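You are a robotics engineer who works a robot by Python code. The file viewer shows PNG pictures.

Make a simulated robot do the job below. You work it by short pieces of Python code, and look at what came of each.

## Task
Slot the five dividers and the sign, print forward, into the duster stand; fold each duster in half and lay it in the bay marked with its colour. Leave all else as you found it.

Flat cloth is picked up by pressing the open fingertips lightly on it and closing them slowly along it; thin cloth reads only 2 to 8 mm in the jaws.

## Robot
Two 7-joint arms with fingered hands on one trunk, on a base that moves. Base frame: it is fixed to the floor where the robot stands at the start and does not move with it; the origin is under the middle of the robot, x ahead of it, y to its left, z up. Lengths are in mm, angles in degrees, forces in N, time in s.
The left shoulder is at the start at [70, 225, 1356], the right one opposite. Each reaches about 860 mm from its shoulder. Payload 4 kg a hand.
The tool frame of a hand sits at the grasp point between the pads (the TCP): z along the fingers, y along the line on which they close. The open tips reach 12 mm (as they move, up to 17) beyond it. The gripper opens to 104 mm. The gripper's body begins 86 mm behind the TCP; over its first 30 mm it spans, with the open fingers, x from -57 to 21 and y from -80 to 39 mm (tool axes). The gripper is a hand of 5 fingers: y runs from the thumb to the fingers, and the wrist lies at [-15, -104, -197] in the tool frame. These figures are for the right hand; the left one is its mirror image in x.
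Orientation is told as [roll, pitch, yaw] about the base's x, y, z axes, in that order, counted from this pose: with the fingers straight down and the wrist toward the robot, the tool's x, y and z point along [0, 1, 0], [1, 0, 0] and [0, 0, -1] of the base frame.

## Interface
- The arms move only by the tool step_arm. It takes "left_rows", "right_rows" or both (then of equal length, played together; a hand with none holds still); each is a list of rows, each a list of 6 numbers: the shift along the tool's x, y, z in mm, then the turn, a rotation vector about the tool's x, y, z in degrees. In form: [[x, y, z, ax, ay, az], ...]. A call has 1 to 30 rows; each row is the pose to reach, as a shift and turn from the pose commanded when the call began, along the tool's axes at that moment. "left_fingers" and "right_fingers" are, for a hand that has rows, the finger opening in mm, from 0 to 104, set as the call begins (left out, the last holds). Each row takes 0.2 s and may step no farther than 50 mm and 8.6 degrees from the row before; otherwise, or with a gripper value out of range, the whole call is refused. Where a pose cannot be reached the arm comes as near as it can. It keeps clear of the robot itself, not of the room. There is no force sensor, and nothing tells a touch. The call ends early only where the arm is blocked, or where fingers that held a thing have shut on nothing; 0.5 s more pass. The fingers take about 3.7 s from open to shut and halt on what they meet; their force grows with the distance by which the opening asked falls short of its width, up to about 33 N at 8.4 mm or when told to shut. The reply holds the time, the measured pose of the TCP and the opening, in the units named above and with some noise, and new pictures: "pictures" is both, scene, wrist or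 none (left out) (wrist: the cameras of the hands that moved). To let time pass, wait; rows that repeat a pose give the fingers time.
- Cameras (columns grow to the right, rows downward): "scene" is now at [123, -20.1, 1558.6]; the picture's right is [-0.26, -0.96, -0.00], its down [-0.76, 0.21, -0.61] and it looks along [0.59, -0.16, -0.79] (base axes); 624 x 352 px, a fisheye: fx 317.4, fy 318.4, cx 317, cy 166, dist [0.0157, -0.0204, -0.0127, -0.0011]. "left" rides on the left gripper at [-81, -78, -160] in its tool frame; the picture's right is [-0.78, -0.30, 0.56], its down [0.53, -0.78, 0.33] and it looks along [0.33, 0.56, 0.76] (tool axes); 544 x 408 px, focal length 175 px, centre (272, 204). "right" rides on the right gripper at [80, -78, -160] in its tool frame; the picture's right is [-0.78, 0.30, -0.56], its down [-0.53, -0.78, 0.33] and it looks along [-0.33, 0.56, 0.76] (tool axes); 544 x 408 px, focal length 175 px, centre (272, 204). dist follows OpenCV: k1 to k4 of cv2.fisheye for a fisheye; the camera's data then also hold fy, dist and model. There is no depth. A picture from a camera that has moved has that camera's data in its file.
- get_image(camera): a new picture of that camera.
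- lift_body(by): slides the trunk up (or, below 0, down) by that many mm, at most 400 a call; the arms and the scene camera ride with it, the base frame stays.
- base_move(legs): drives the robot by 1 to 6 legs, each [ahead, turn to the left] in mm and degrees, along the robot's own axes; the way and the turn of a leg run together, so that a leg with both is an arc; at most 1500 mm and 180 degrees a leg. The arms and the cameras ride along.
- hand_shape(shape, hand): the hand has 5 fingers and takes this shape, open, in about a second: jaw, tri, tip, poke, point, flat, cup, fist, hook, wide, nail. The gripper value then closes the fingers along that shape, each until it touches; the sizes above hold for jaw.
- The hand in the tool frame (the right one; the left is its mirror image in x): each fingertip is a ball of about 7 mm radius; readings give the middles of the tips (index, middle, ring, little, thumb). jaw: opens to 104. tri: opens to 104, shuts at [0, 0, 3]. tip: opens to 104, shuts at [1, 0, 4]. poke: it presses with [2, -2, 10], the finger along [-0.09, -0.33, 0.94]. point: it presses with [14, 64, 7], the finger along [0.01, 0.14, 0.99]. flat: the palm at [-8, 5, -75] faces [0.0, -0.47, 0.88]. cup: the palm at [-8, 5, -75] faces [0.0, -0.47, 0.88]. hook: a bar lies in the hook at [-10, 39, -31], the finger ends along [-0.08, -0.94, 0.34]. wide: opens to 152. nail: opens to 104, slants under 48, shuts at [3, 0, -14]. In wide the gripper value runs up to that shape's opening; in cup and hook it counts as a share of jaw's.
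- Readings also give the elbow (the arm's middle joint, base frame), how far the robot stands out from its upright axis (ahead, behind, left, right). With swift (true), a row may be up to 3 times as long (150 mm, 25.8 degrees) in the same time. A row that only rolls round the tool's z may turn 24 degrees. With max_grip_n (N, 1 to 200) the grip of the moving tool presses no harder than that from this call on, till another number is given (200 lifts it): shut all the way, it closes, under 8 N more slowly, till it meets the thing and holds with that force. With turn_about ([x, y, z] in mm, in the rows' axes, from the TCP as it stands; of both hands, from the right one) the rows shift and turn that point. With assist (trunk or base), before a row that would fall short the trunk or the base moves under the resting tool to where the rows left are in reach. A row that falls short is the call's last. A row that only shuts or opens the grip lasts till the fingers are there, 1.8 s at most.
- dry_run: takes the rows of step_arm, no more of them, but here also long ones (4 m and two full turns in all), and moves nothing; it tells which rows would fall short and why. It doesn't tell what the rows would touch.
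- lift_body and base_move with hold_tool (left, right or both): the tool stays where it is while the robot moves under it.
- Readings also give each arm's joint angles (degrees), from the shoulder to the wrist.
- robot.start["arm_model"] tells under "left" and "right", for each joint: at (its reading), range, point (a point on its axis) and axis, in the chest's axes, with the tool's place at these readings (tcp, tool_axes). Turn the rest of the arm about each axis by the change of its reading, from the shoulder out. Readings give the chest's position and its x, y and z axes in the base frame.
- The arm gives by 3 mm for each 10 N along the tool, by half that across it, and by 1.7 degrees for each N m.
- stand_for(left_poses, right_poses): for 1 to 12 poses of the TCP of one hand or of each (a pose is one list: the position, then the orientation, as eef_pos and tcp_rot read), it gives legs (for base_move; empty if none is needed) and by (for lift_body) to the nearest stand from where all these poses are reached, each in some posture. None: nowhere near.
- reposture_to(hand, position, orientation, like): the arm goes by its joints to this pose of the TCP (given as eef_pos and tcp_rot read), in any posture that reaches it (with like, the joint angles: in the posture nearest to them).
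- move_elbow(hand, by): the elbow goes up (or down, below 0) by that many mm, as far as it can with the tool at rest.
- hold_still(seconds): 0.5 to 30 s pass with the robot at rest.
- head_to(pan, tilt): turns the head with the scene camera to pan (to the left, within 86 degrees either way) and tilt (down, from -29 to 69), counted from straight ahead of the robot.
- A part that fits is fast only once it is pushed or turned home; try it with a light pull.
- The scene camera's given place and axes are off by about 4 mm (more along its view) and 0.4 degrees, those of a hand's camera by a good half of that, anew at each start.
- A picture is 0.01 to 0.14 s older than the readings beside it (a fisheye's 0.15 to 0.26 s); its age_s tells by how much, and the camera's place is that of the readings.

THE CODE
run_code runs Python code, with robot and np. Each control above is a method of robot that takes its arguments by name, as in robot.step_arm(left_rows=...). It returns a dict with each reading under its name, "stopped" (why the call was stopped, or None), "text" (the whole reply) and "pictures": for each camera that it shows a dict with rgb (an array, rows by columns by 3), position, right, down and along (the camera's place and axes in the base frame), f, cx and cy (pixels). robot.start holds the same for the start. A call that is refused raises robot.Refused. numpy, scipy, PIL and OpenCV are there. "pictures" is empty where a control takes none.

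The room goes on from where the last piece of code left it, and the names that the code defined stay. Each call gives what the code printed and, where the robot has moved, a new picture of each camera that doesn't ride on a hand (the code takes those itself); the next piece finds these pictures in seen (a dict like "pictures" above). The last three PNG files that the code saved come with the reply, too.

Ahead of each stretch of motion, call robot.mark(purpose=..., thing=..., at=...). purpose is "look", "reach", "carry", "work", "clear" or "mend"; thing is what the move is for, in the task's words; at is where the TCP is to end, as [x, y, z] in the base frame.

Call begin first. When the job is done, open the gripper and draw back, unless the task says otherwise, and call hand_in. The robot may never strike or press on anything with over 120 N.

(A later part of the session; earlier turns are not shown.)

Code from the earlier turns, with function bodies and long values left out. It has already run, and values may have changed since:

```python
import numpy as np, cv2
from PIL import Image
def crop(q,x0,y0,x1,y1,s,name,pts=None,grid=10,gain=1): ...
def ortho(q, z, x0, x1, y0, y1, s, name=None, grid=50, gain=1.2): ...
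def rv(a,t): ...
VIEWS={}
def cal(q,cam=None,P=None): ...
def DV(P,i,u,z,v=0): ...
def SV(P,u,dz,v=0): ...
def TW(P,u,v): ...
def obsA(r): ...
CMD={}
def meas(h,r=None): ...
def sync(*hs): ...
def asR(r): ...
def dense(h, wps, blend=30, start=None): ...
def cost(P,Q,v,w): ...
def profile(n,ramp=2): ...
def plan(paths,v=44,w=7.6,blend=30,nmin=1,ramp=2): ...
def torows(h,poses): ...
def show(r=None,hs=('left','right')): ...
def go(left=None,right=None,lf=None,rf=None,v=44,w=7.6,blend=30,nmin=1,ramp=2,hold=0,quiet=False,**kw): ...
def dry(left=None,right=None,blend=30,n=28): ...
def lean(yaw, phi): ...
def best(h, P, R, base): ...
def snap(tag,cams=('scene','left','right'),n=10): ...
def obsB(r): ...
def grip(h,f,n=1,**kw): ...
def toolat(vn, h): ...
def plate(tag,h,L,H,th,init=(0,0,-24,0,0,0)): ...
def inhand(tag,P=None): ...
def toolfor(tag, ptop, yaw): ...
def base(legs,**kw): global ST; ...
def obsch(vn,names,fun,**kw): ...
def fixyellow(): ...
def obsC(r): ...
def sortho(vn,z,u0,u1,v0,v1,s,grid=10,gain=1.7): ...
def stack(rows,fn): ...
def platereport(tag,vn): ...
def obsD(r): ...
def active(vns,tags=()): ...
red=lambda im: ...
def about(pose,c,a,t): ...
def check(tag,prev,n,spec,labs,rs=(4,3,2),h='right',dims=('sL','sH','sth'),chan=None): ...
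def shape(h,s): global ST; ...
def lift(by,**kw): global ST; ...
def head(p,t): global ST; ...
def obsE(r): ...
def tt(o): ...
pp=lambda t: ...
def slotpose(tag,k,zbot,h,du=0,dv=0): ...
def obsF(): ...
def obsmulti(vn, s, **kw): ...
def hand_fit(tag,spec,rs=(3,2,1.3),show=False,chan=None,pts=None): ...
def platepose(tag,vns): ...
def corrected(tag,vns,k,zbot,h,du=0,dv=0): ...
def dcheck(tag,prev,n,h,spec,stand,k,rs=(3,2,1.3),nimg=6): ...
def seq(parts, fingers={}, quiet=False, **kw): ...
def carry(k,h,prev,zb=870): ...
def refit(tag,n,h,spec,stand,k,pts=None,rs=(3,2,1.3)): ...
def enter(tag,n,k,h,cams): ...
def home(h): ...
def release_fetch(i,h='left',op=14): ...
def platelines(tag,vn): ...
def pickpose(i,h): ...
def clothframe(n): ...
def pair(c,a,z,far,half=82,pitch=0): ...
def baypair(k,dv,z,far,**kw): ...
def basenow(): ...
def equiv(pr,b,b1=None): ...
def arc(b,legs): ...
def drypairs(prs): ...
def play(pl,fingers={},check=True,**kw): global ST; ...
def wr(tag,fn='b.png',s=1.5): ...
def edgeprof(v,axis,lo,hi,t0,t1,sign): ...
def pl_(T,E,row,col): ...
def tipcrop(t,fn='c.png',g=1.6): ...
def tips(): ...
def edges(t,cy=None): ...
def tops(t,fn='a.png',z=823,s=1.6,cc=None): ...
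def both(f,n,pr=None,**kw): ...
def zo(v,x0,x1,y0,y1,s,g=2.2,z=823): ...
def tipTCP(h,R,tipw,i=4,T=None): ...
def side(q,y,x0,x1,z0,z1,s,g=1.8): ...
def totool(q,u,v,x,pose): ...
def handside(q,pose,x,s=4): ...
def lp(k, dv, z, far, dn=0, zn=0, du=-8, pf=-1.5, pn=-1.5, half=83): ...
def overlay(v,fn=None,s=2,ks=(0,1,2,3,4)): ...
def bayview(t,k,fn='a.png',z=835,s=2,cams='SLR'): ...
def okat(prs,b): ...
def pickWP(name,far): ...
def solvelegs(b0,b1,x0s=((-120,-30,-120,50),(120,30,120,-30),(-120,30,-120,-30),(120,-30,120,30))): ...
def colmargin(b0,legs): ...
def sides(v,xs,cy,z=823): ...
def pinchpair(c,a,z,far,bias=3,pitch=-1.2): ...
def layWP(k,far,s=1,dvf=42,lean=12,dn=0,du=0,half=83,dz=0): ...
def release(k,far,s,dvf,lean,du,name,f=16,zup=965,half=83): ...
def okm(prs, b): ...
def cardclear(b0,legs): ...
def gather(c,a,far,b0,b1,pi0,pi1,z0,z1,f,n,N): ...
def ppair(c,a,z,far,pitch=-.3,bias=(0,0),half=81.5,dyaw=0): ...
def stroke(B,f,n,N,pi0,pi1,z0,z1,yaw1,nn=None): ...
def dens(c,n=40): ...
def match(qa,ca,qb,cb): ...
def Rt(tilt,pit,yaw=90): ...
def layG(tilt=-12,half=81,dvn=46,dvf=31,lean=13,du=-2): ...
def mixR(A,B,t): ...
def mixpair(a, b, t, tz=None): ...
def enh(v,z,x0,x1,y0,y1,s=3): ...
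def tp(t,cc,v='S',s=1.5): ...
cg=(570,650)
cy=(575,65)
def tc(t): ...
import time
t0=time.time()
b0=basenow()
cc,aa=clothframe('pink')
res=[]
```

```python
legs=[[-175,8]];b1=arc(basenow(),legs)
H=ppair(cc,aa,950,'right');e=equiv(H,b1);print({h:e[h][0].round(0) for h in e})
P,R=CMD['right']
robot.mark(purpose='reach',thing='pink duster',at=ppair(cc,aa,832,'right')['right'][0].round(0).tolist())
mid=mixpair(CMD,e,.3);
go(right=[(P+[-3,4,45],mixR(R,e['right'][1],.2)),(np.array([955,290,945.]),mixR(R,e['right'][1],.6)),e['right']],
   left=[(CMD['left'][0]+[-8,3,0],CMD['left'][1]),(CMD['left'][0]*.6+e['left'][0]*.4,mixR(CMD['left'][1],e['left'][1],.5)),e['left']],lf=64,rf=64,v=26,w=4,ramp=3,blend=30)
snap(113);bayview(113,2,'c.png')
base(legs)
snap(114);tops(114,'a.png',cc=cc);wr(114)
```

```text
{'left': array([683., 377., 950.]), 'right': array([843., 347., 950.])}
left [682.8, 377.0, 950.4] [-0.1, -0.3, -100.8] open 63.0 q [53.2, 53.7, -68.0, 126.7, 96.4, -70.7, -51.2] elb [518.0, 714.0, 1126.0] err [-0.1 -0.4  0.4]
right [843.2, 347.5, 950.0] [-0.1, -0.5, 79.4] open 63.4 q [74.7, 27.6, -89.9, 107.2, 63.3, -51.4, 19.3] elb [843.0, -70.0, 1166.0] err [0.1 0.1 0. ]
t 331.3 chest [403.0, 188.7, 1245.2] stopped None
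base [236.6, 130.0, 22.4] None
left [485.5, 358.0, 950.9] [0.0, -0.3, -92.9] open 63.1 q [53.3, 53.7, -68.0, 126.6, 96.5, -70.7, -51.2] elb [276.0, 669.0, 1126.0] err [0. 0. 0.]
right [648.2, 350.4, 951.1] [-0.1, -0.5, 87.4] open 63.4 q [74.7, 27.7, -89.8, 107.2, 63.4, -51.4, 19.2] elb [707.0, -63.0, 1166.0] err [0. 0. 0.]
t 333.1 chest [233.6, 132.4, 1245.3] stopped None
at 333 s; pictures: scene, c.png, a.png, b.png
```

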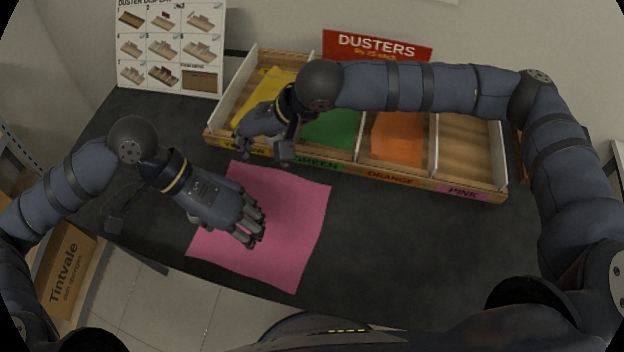

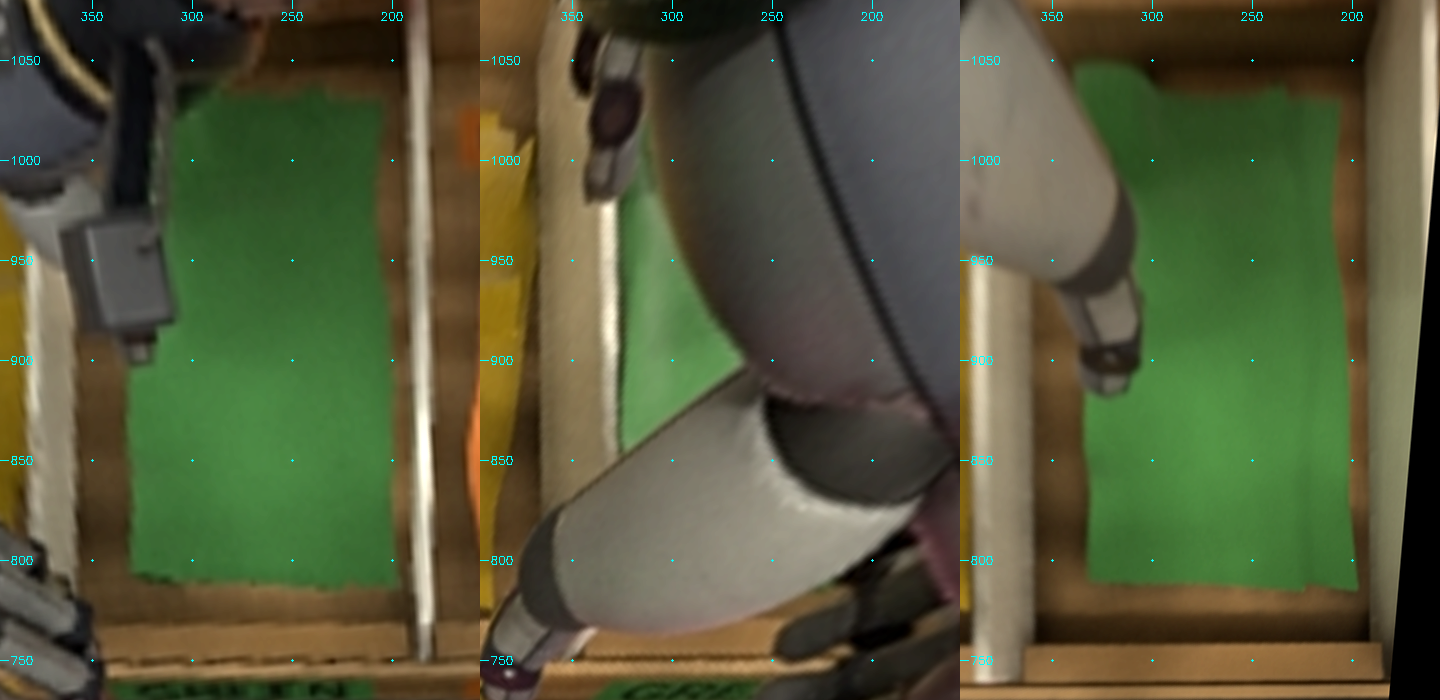

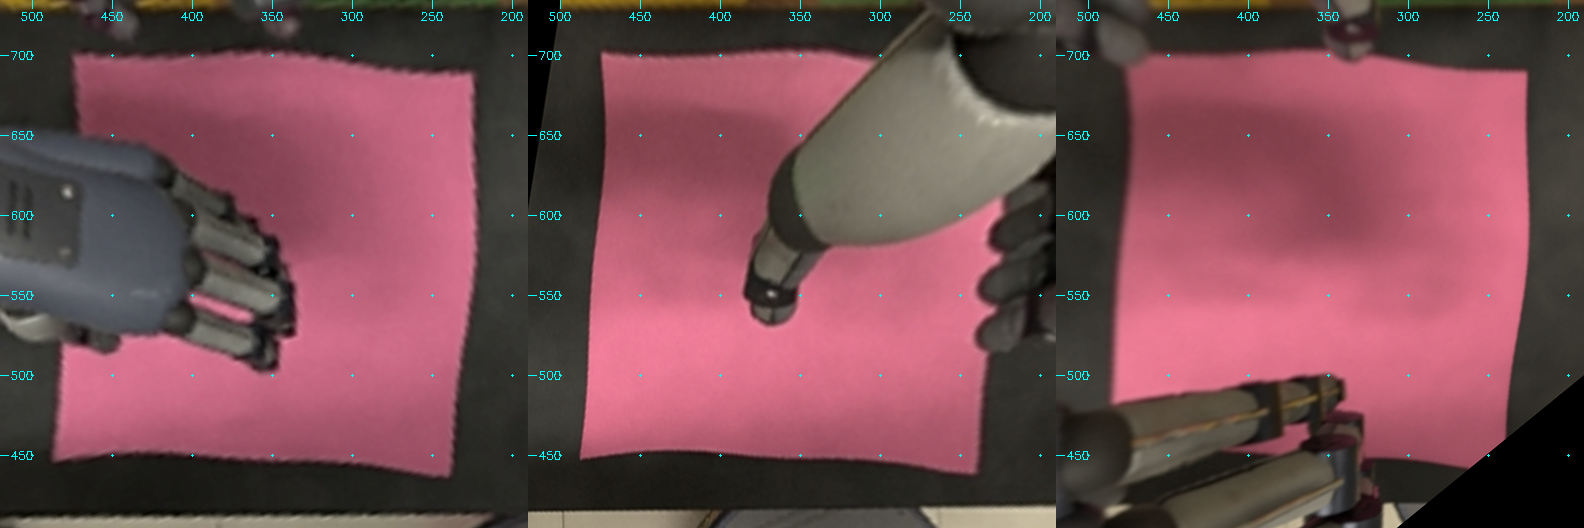

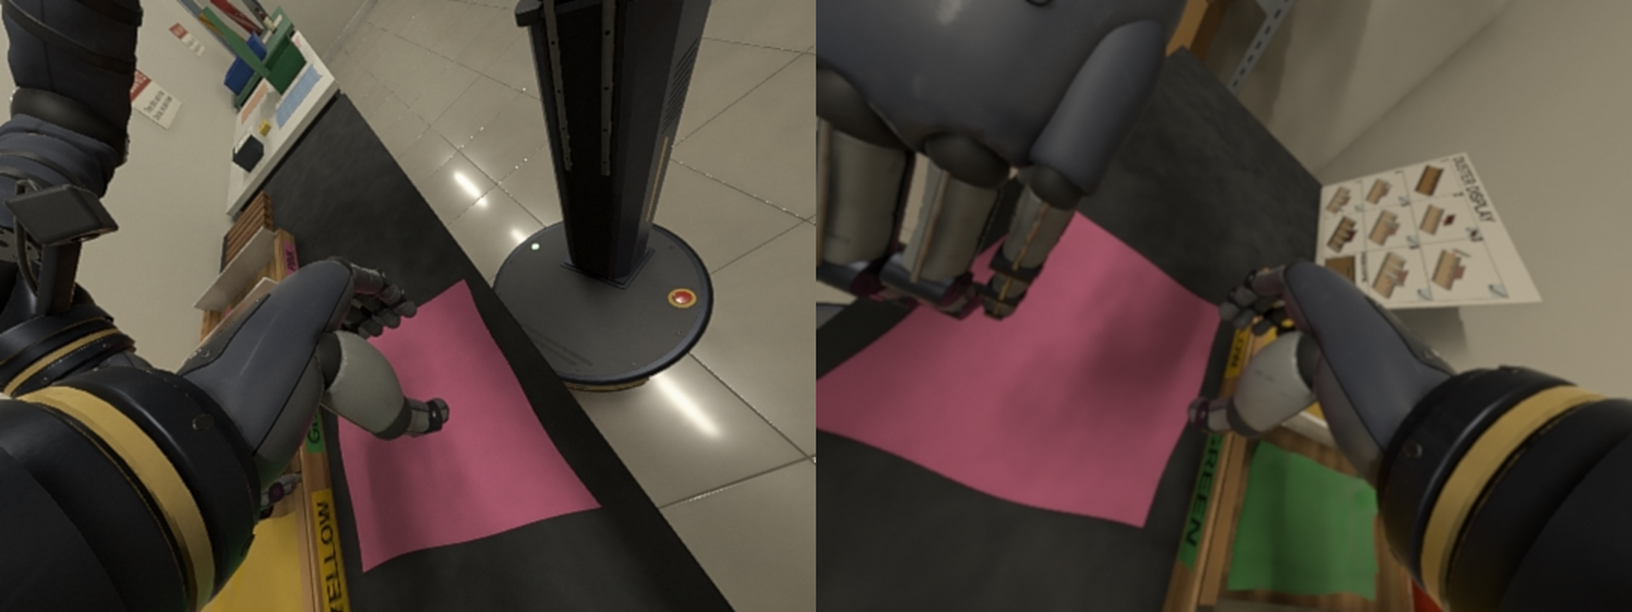

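```python
print(sides('R114',(560,610,655,680),350),sides('L114',(460,490,520),359))
cp=np.array([575,354.5]);ap=-3.3
A=ppair(cp,ap,832.2,'right')
seq([({h:[(A[h][0]+[0,0,6],A[h][1])] for h in A},dict(v=24,ramp=3)),({h:[A[h]] for h in A},dict(v=3,ramp=1,nmin=2))])
tips()
snap(115);tops(115,'a.png',cc=cp);tipcrop(115)
```

```text
[(560, np.float32(481.7), np.float32(227.1), np.float32(354.4)), (610, np.float32(476.7), np.float32(225.2), np.float32(351.0)), (655, np.float32(473.4), np.float32(226.9), np.float32(350.1)), (680, np.float32(475.2), np.float32(226.6), np.float32(350.9))] [(460, np.float32(487.0), np.float32(238.5), np.float32(362.7)), (490, np.float32(483.9), np.float32(236.6), np.float32(360.2)), (520, np.float32(482.6), np.float32(239.2), np.float32(360.9))]
left [495.3, 359.4, 832.3] [-0.2, -0.4, -93.4] open 63.1 q [42.5, 49.1, -73.9, 113.4, 87.6, -62.9, -63.9] elb [272.0, 647.0, 1080.0] err [1.7 0.2 0.1]
right [657.9, 350.2, 832.5] [0.0, -0.4, 86.9] open 63.5 q [63.6, 25.1, -95.0, 95.7, 54.3, -40.4, 15.6] elb [686.1, -56.0, 1107.0] err [1.5 0.4 0.3]
t 335.8 chest [235.5, 132.6, 1245.9] stopped None
left open 63.1 tool [[-5.6, 38.6, 3.8], [10.9, 38.7, 3.3], [28.2, 38.7, 1.4], [41.8, 41.0, -11.6], [0.1, -39.8, 2.6]] bottom z [821.8 822.2 824.1 837.  822.4]
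right open 63.5 tool [[6.5, 39.0, 3.7], [-11.2, 39.0, 4.1], [-27.3, 39.7, -0.2], [-42.3, 41.1, -11.9], [-1.0, -39.9, 3.5]] bottom z [822.1 821.7 826.  837.7 821.7]
at 336 s; pictures: scene, a.png, c.png
```

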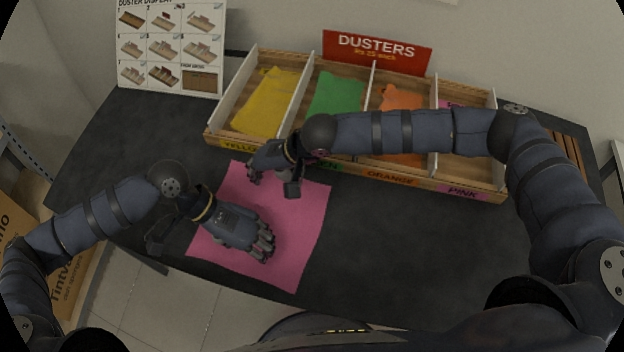

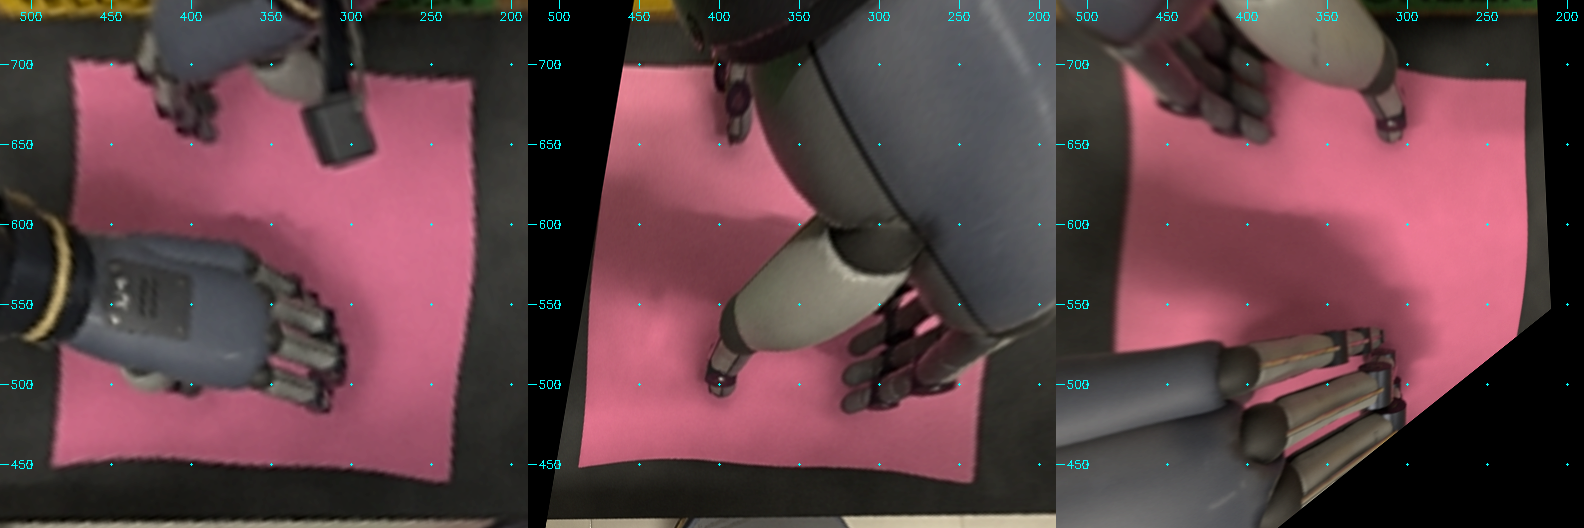

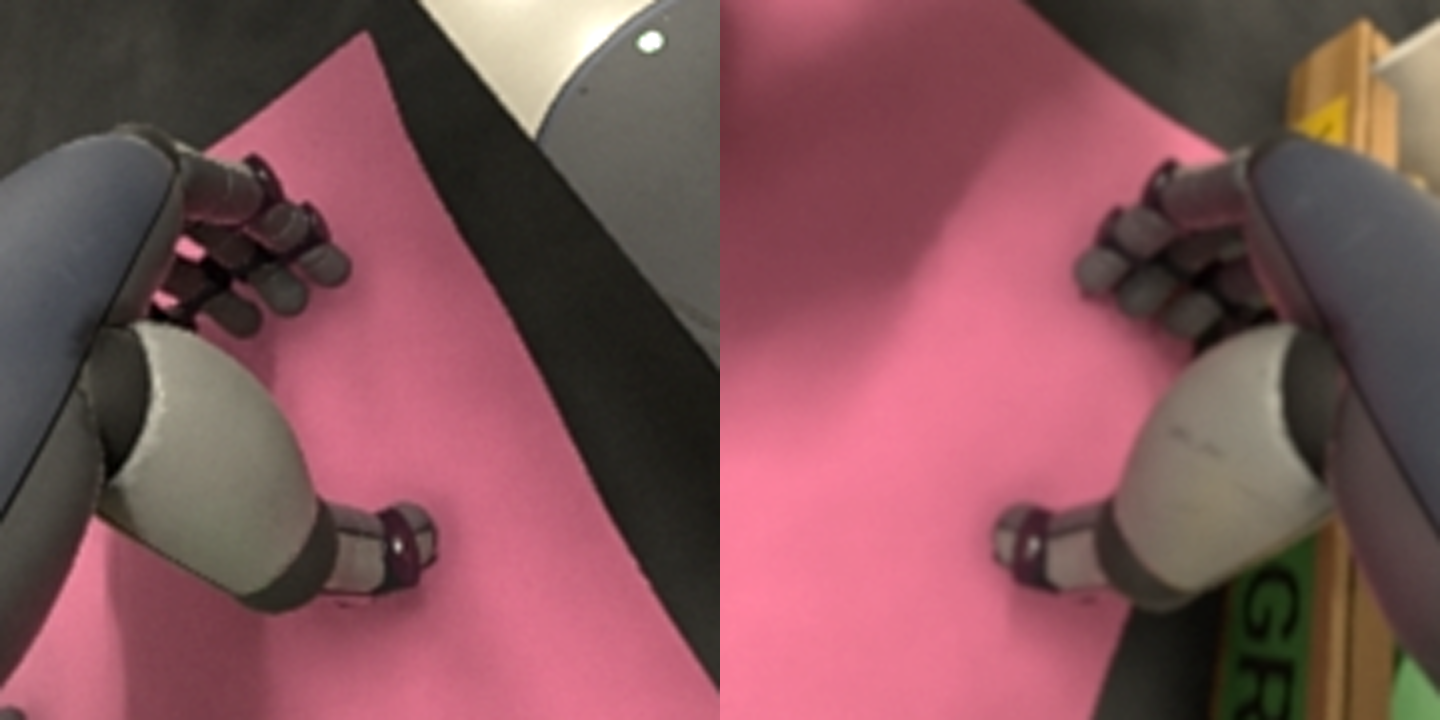

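```python
robot.mark(purpose='work',thing='pink duster',at=A['right'][0].round(0).tolist())
stroke({'left':13,'right':13},37,7,6,-.3,-.5,831.7,831.6,3)
snap(116);tops(116,'a.png',cc=cp);tipcrop(116)
```

```text
left [494.1, 346.4, 832.1] [0.0, -0.4, -90.3] open 30.2 q [41.6, 48.6, -74.1, 115.2, 84.3, -60.8, -58.6] elb [271.0, 645.0, 1075.0] err [0.9 0.2 0.5]
right [657.5, 362.6, 832.6] [-0.1, -0.3, 89.9] open 31.0 q [64.7, 22.8, -95.7, 92.5, 59.1, -39.4, 10.0] elb [688.0, -42.0, 1111.0] err [ 0.7 -0.2  1. ]
t 337.7 chest [234.9, 132.3, 1245.8] stopped None
left open 30.2 tool [[-5.7, 19.9, 3.2], [10.9, 22.7, 2.8], [27.5, 18.9, 1.1], [43.0, 19.0, -13.2], [0.5, -21.3, 1.9]] bottom z [822.  822.5 824.1 838.4 823.1]
right open 31.0 tool [[5.5, 17.1, 3.3], [-10.6, 20.7, 3.1], [-27.2, 14.7, 1.2], [-42.3, 17.3, -12.0], [0.5, -27.1, 3.1]] bottom z [822.4 822.6 824.5 837.8 822.4]
at 338 s; pictures: scene, a.png, c.png
```

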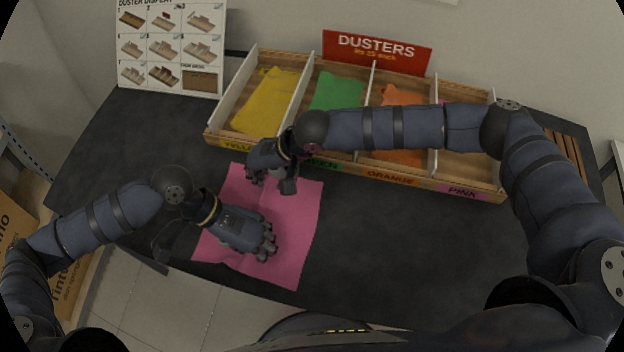

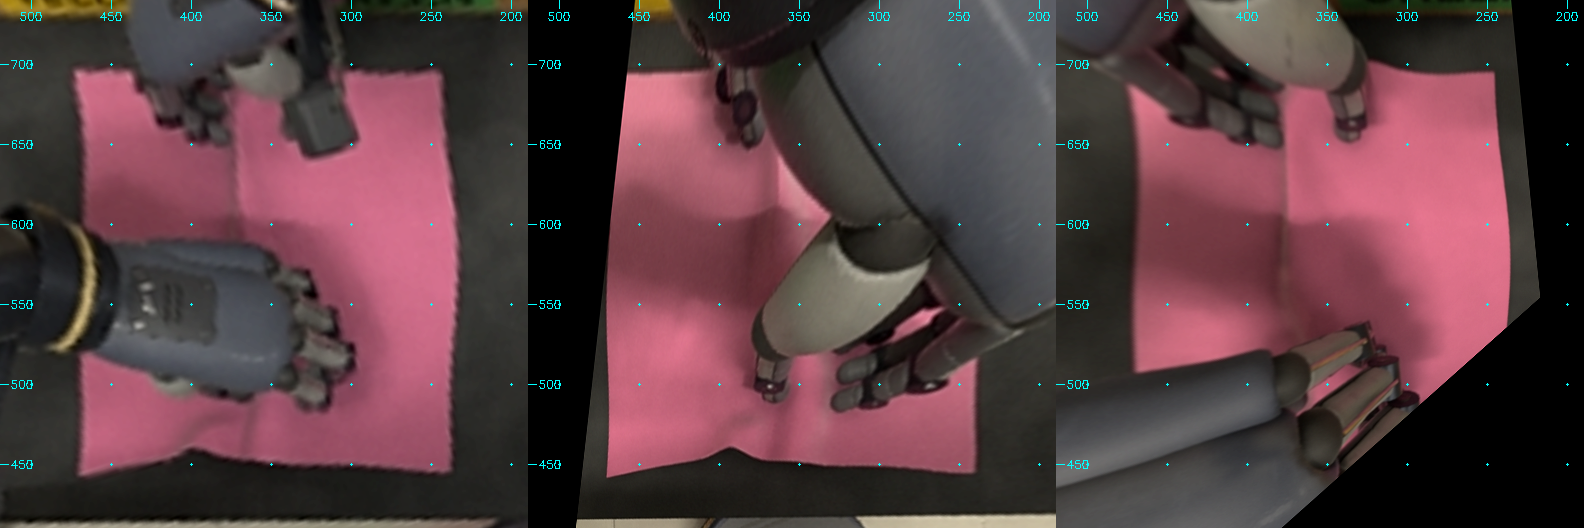

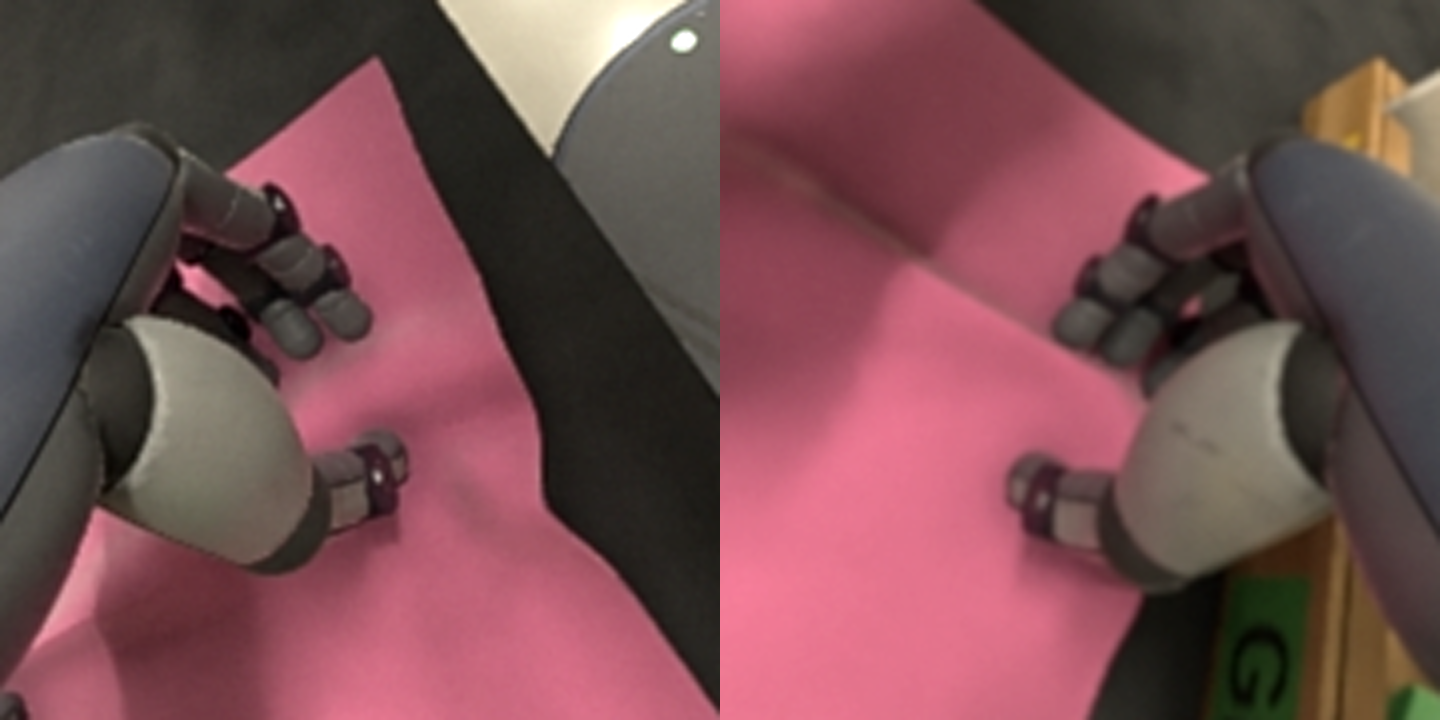

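```python
stroke({'left':8,'right':8},15,5,6,-.5,-1.2,831.5,831.4,2)
snap(117);tops(117,'a.png',cc=cp);tipcrop(117)
```

```text
left [494.3, 338.2, 831.7] [0.0, -1.2, -88.3] open 16.9 q [40.6, 48.3, -73.9, 115.8, 83.2, -59.1, -56.3] elb [269.0, 643.0, 1072.0] err [1.  0.  0.3]
right [657.4, 370.7, 832.3] [0.1, -0.9, 91.8] open 14.3 q [65.1, 21.6, -96.0, 90.5, 62.4, -38.0, 6.0] elb [688.0, -35.0, 1111.0] err [ 0.7 -0.1  0.9]
t 339.2 chest [235.0, 132.1, 1245.8] stopped None
left open 16.9 tool [[-5.2, 11.7, 3.2], [11.5, 15.2, 3.2], [27.7, 12.5, 0.3], [42.0, 14.0, -12.3], [0.4, -11.9, 2.4]] bottom z [821.7 821.8 824.7 837.3 822.1]
right open 14.3 tool [[5.7, 7.9, 2.6], [-11.1, 10.6, 3.8], [-26.1, 7.1, 0.5], [-43.1, 8.9, -11.8], [1.4, -16.7, 2.2]] bottom z [822.8 821.6 824.9 837.2 822.8]
at 340 s; pictures: scene, a.png, c.png
```

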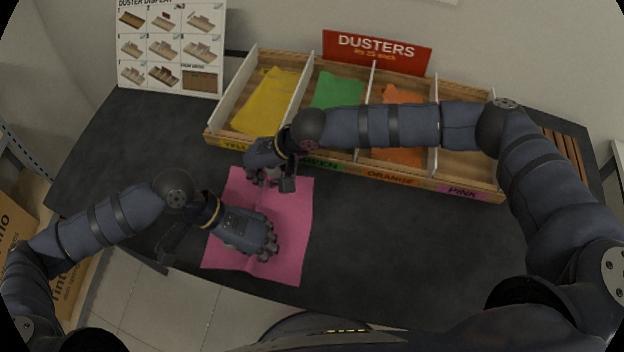

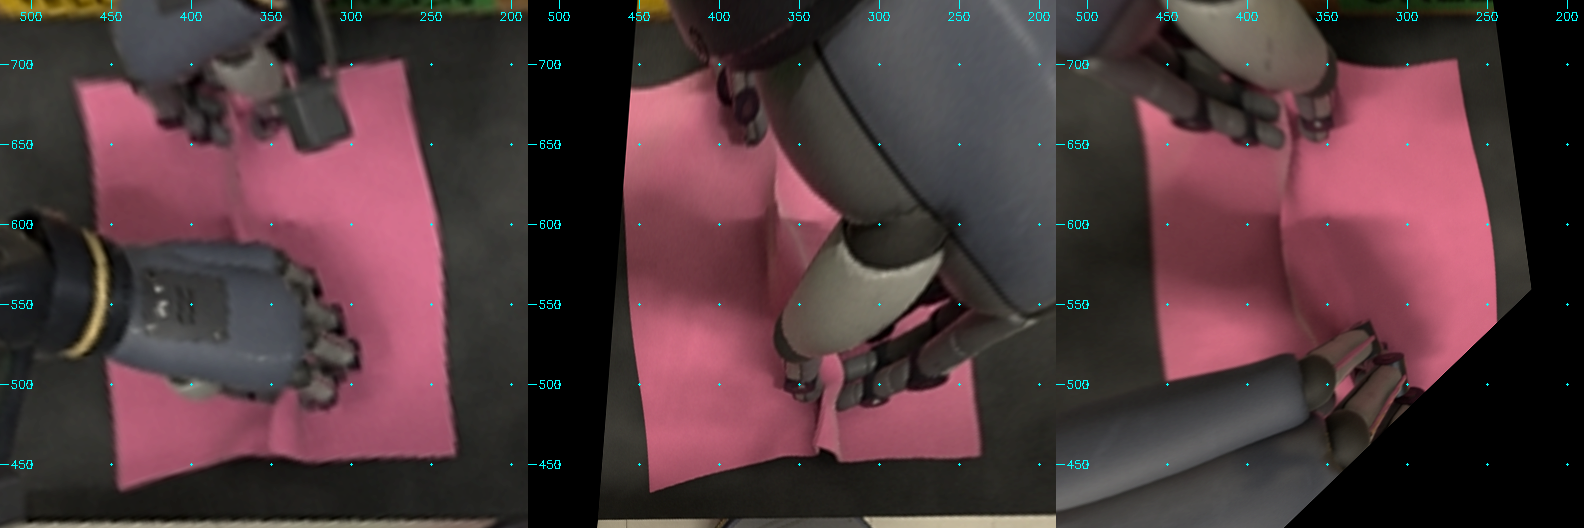

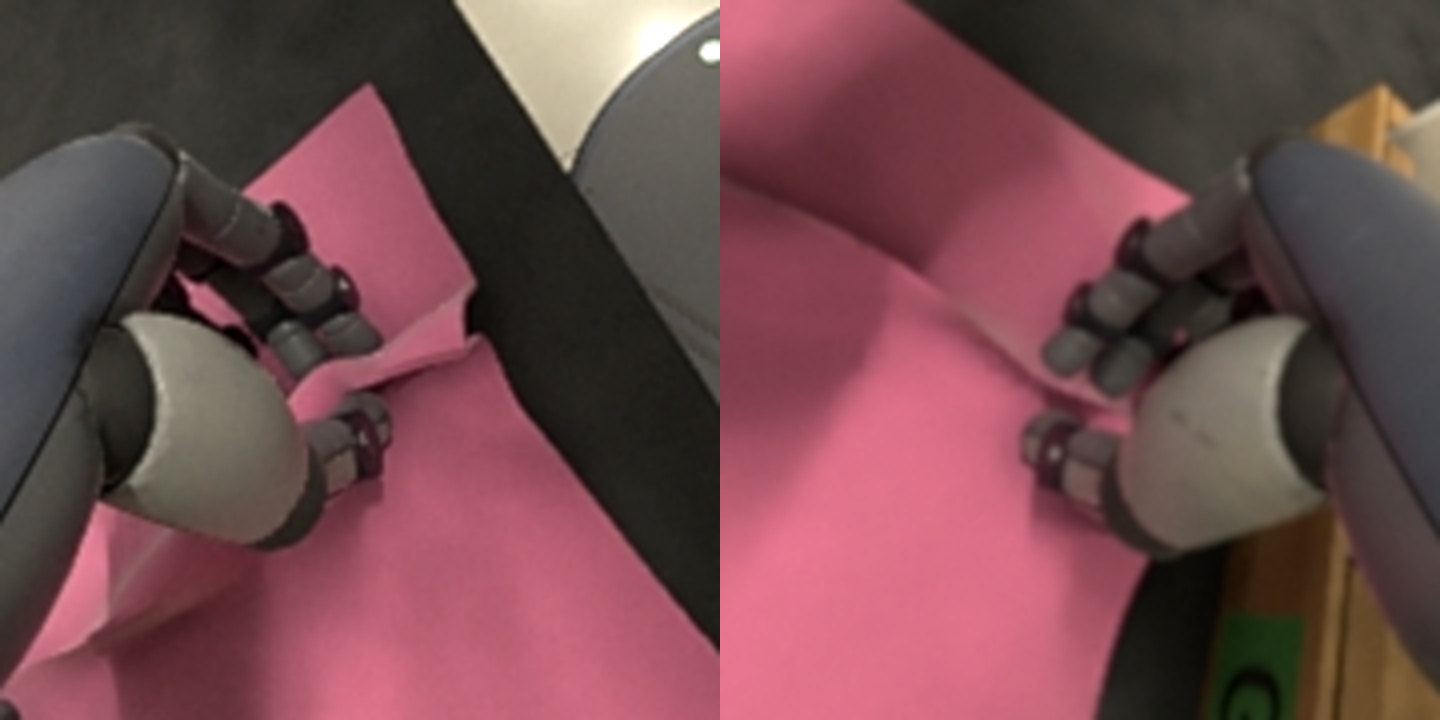

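```python
crop(VIEWS['R117'],170,170,310,280,10,'a.png',gain=1.6)
crop(VIEWS['S117'],215,155,325,230,12,'b.png',gain=1.6)
crop(VIEWS['L117'],130,200,330,380,6,'c.png',gain=1.6)
```

```text
at 340 s; pictures: a.png, b.png, c.png
```

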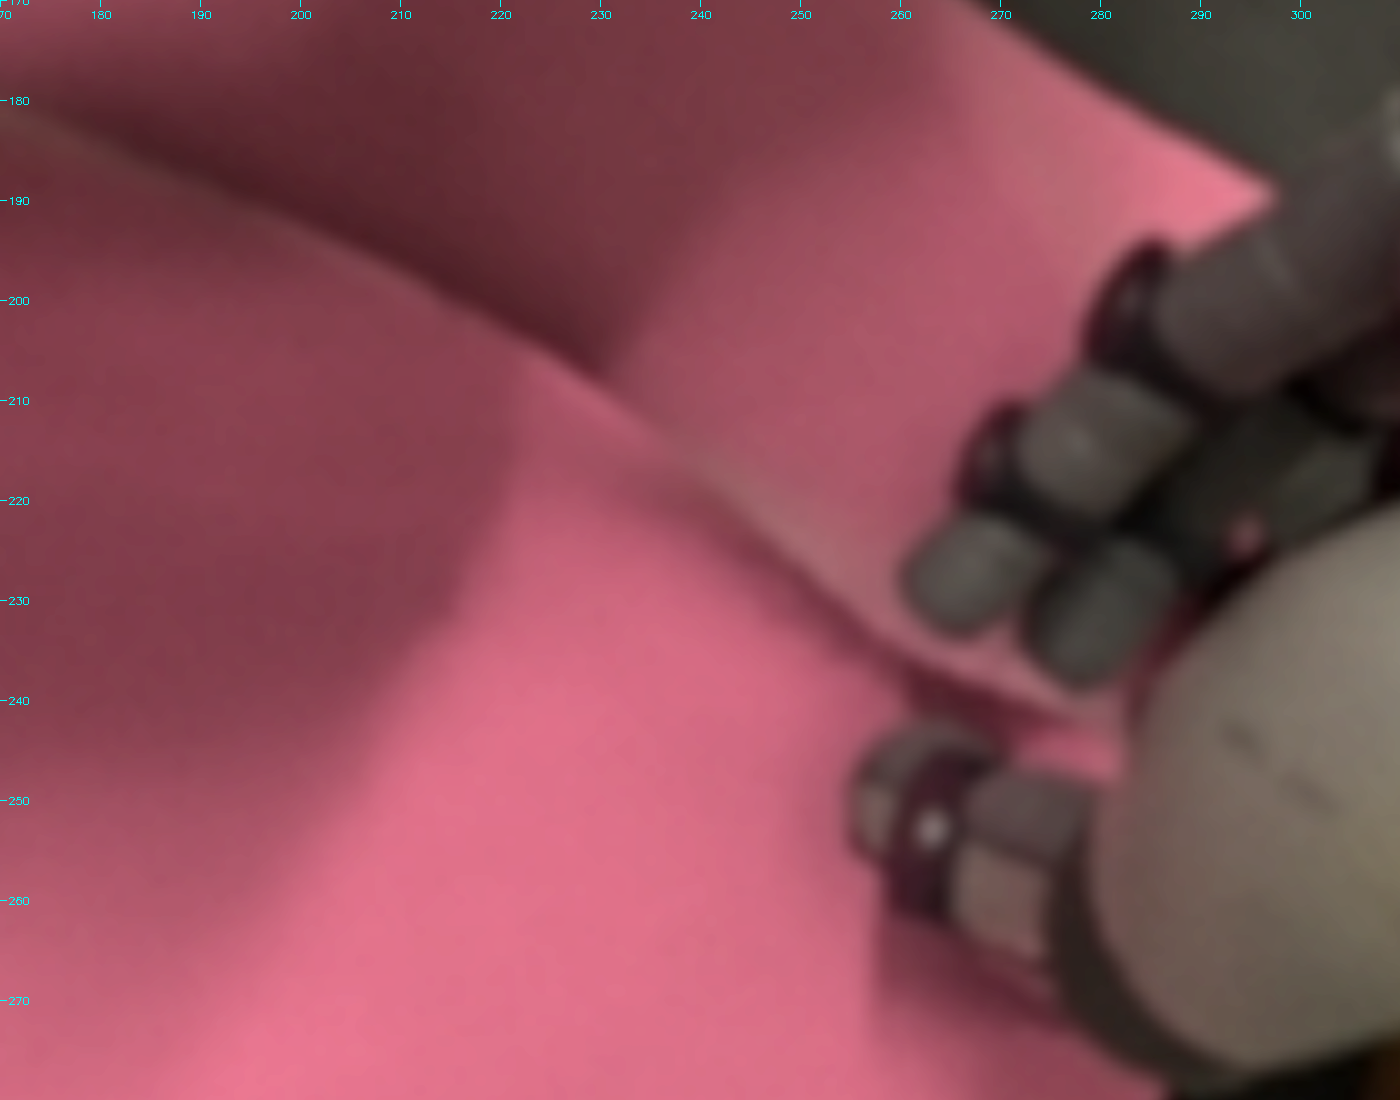

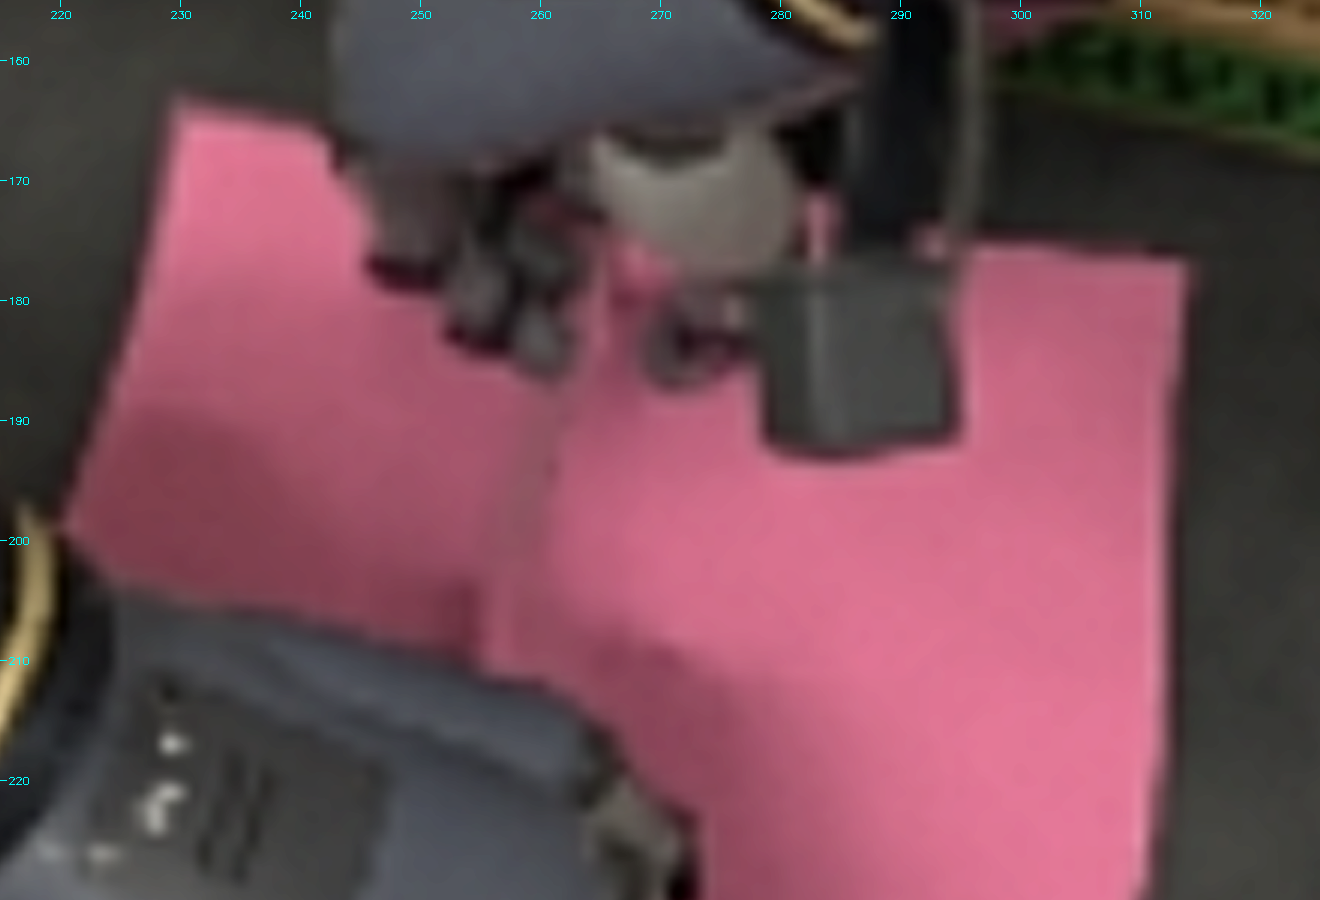

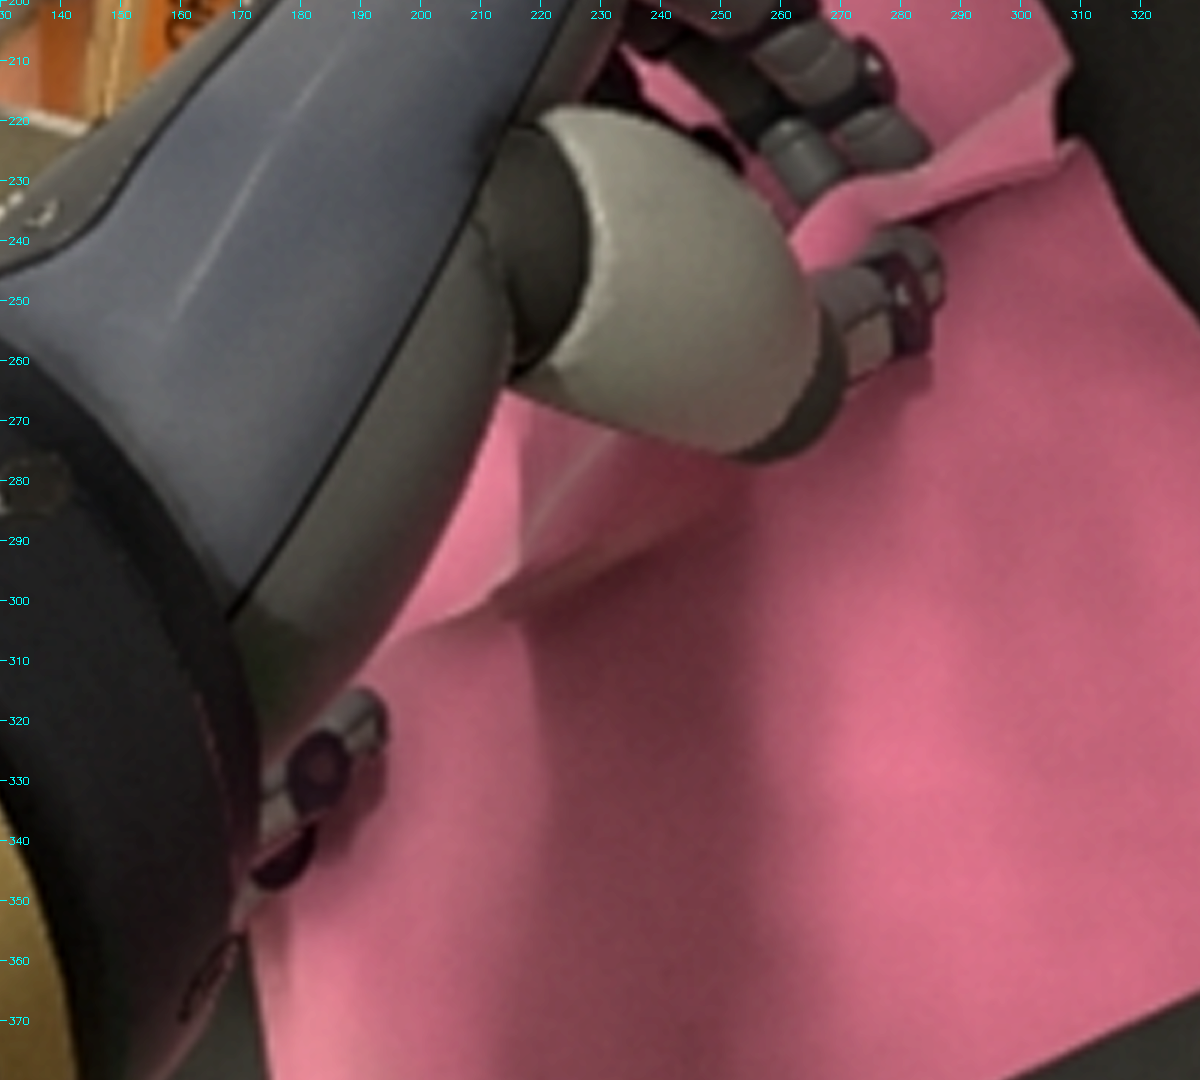

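```python
stroke({'left':4,'right':4},0,5,12,-1.2,-3.5,831.5,831.7,0)
snap(118)
up={h:(CMD[h][0]+[s*1.5,0,35],CMD[h][1]) for h,s in(('left',1),('right',-1))}
robot.mark(purpose='work',thing='pink duster',at=up['right'][0].round(0).tolist())
go(left=[up['left']],right=[up['right']],v=8,ramp=2);tips()
snap(119);tops(119,'a.png',cc=cp);tipcrop(119);tipcrop(118,'b.png')
```

```text
left [495.1, 335.0, 832.6] [-0.1, -3.3, -88.3] open 6.5 q [40.0, 48.4, -73.3, 115.1, 85.6, -58.3, -58.5] elb [267.0, 643.0, 1071.0] err [1.7 0.8 0.9]
right [657.4, 373.9, 833.8] [0.3, -3.5, 91.9] open 5.8 q [64.1, 22.4, -95.4, 90.9, 61.8, -35.5, 5.5] elb [687.0, -40.0, 1108.0] err [ 0.8 -0.9  2.1]
t 341.1 chest [235.3, 131.9, 1245.8] stopped None
left open 6.5 tool [[-6.2, 8.6, 4.6], [9.9, 9.6, 2.8], [27.6, 6.6, -0.2], [43.1, 7.7, -11.0], [0.1, -4.9, 0.9]] bottom z [821.5 823.3 826.1 836.9 824.4]
right open 5.8 tool [[4.7, 2.9, 2.4], [-11.4, 6.1, 3.7], [-26.9, 1.8, 0.4], [-41.8, 5.0, -11.0], [-0.4, -9.2, 1.1]] bottom z [824.6 823.4 826.4 837.9 825.1]
left [496.4, 334.5, 865.9] [-0.2, -3.4, -88.4] open 5.6 q [42.6, 49.4, -71.5, 119.0, 87.1, -61.1, -54.6] elb [271.0, 649.0, 1082.0] err [ 1.5  0.3 -0.8]
right [657.0, 375.2, 865.7] [0.3, -3.5, 91.8] open 0.0 q [66.6, 23.5, -93.7, 94.7, 62.7, -38.9, 7.3] elb [693.0, -44.0, 1122.0] err [ 1.9  0.4 -1. ]
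t 343.3 chest [235.9, 132.9, 1245.8] stopped None
left open 5.6 tool [[-6.5, 9.3, 4.0], [10.7, 7.6, 2.8], [27.7, 5.2, 0.6], [42.7, 6.8, -12.1], [0.1, -4.9, 0.9]] bottom z [855.5 856.5 858.5 871.2 857.7]
right open 0.0 tool [[7.5, 2.8, 3.8], [-11.0, 4.1, 4.4], [-27.2, 0.1, -0.7], [-43.4, 2.0, -12.1], [0.9, -5.9, 2.4]] bottom z [855.1 854.5 859.3 870.7 855.9]
at 344 s; pictures: scene, a.png, c.png, b.png
```

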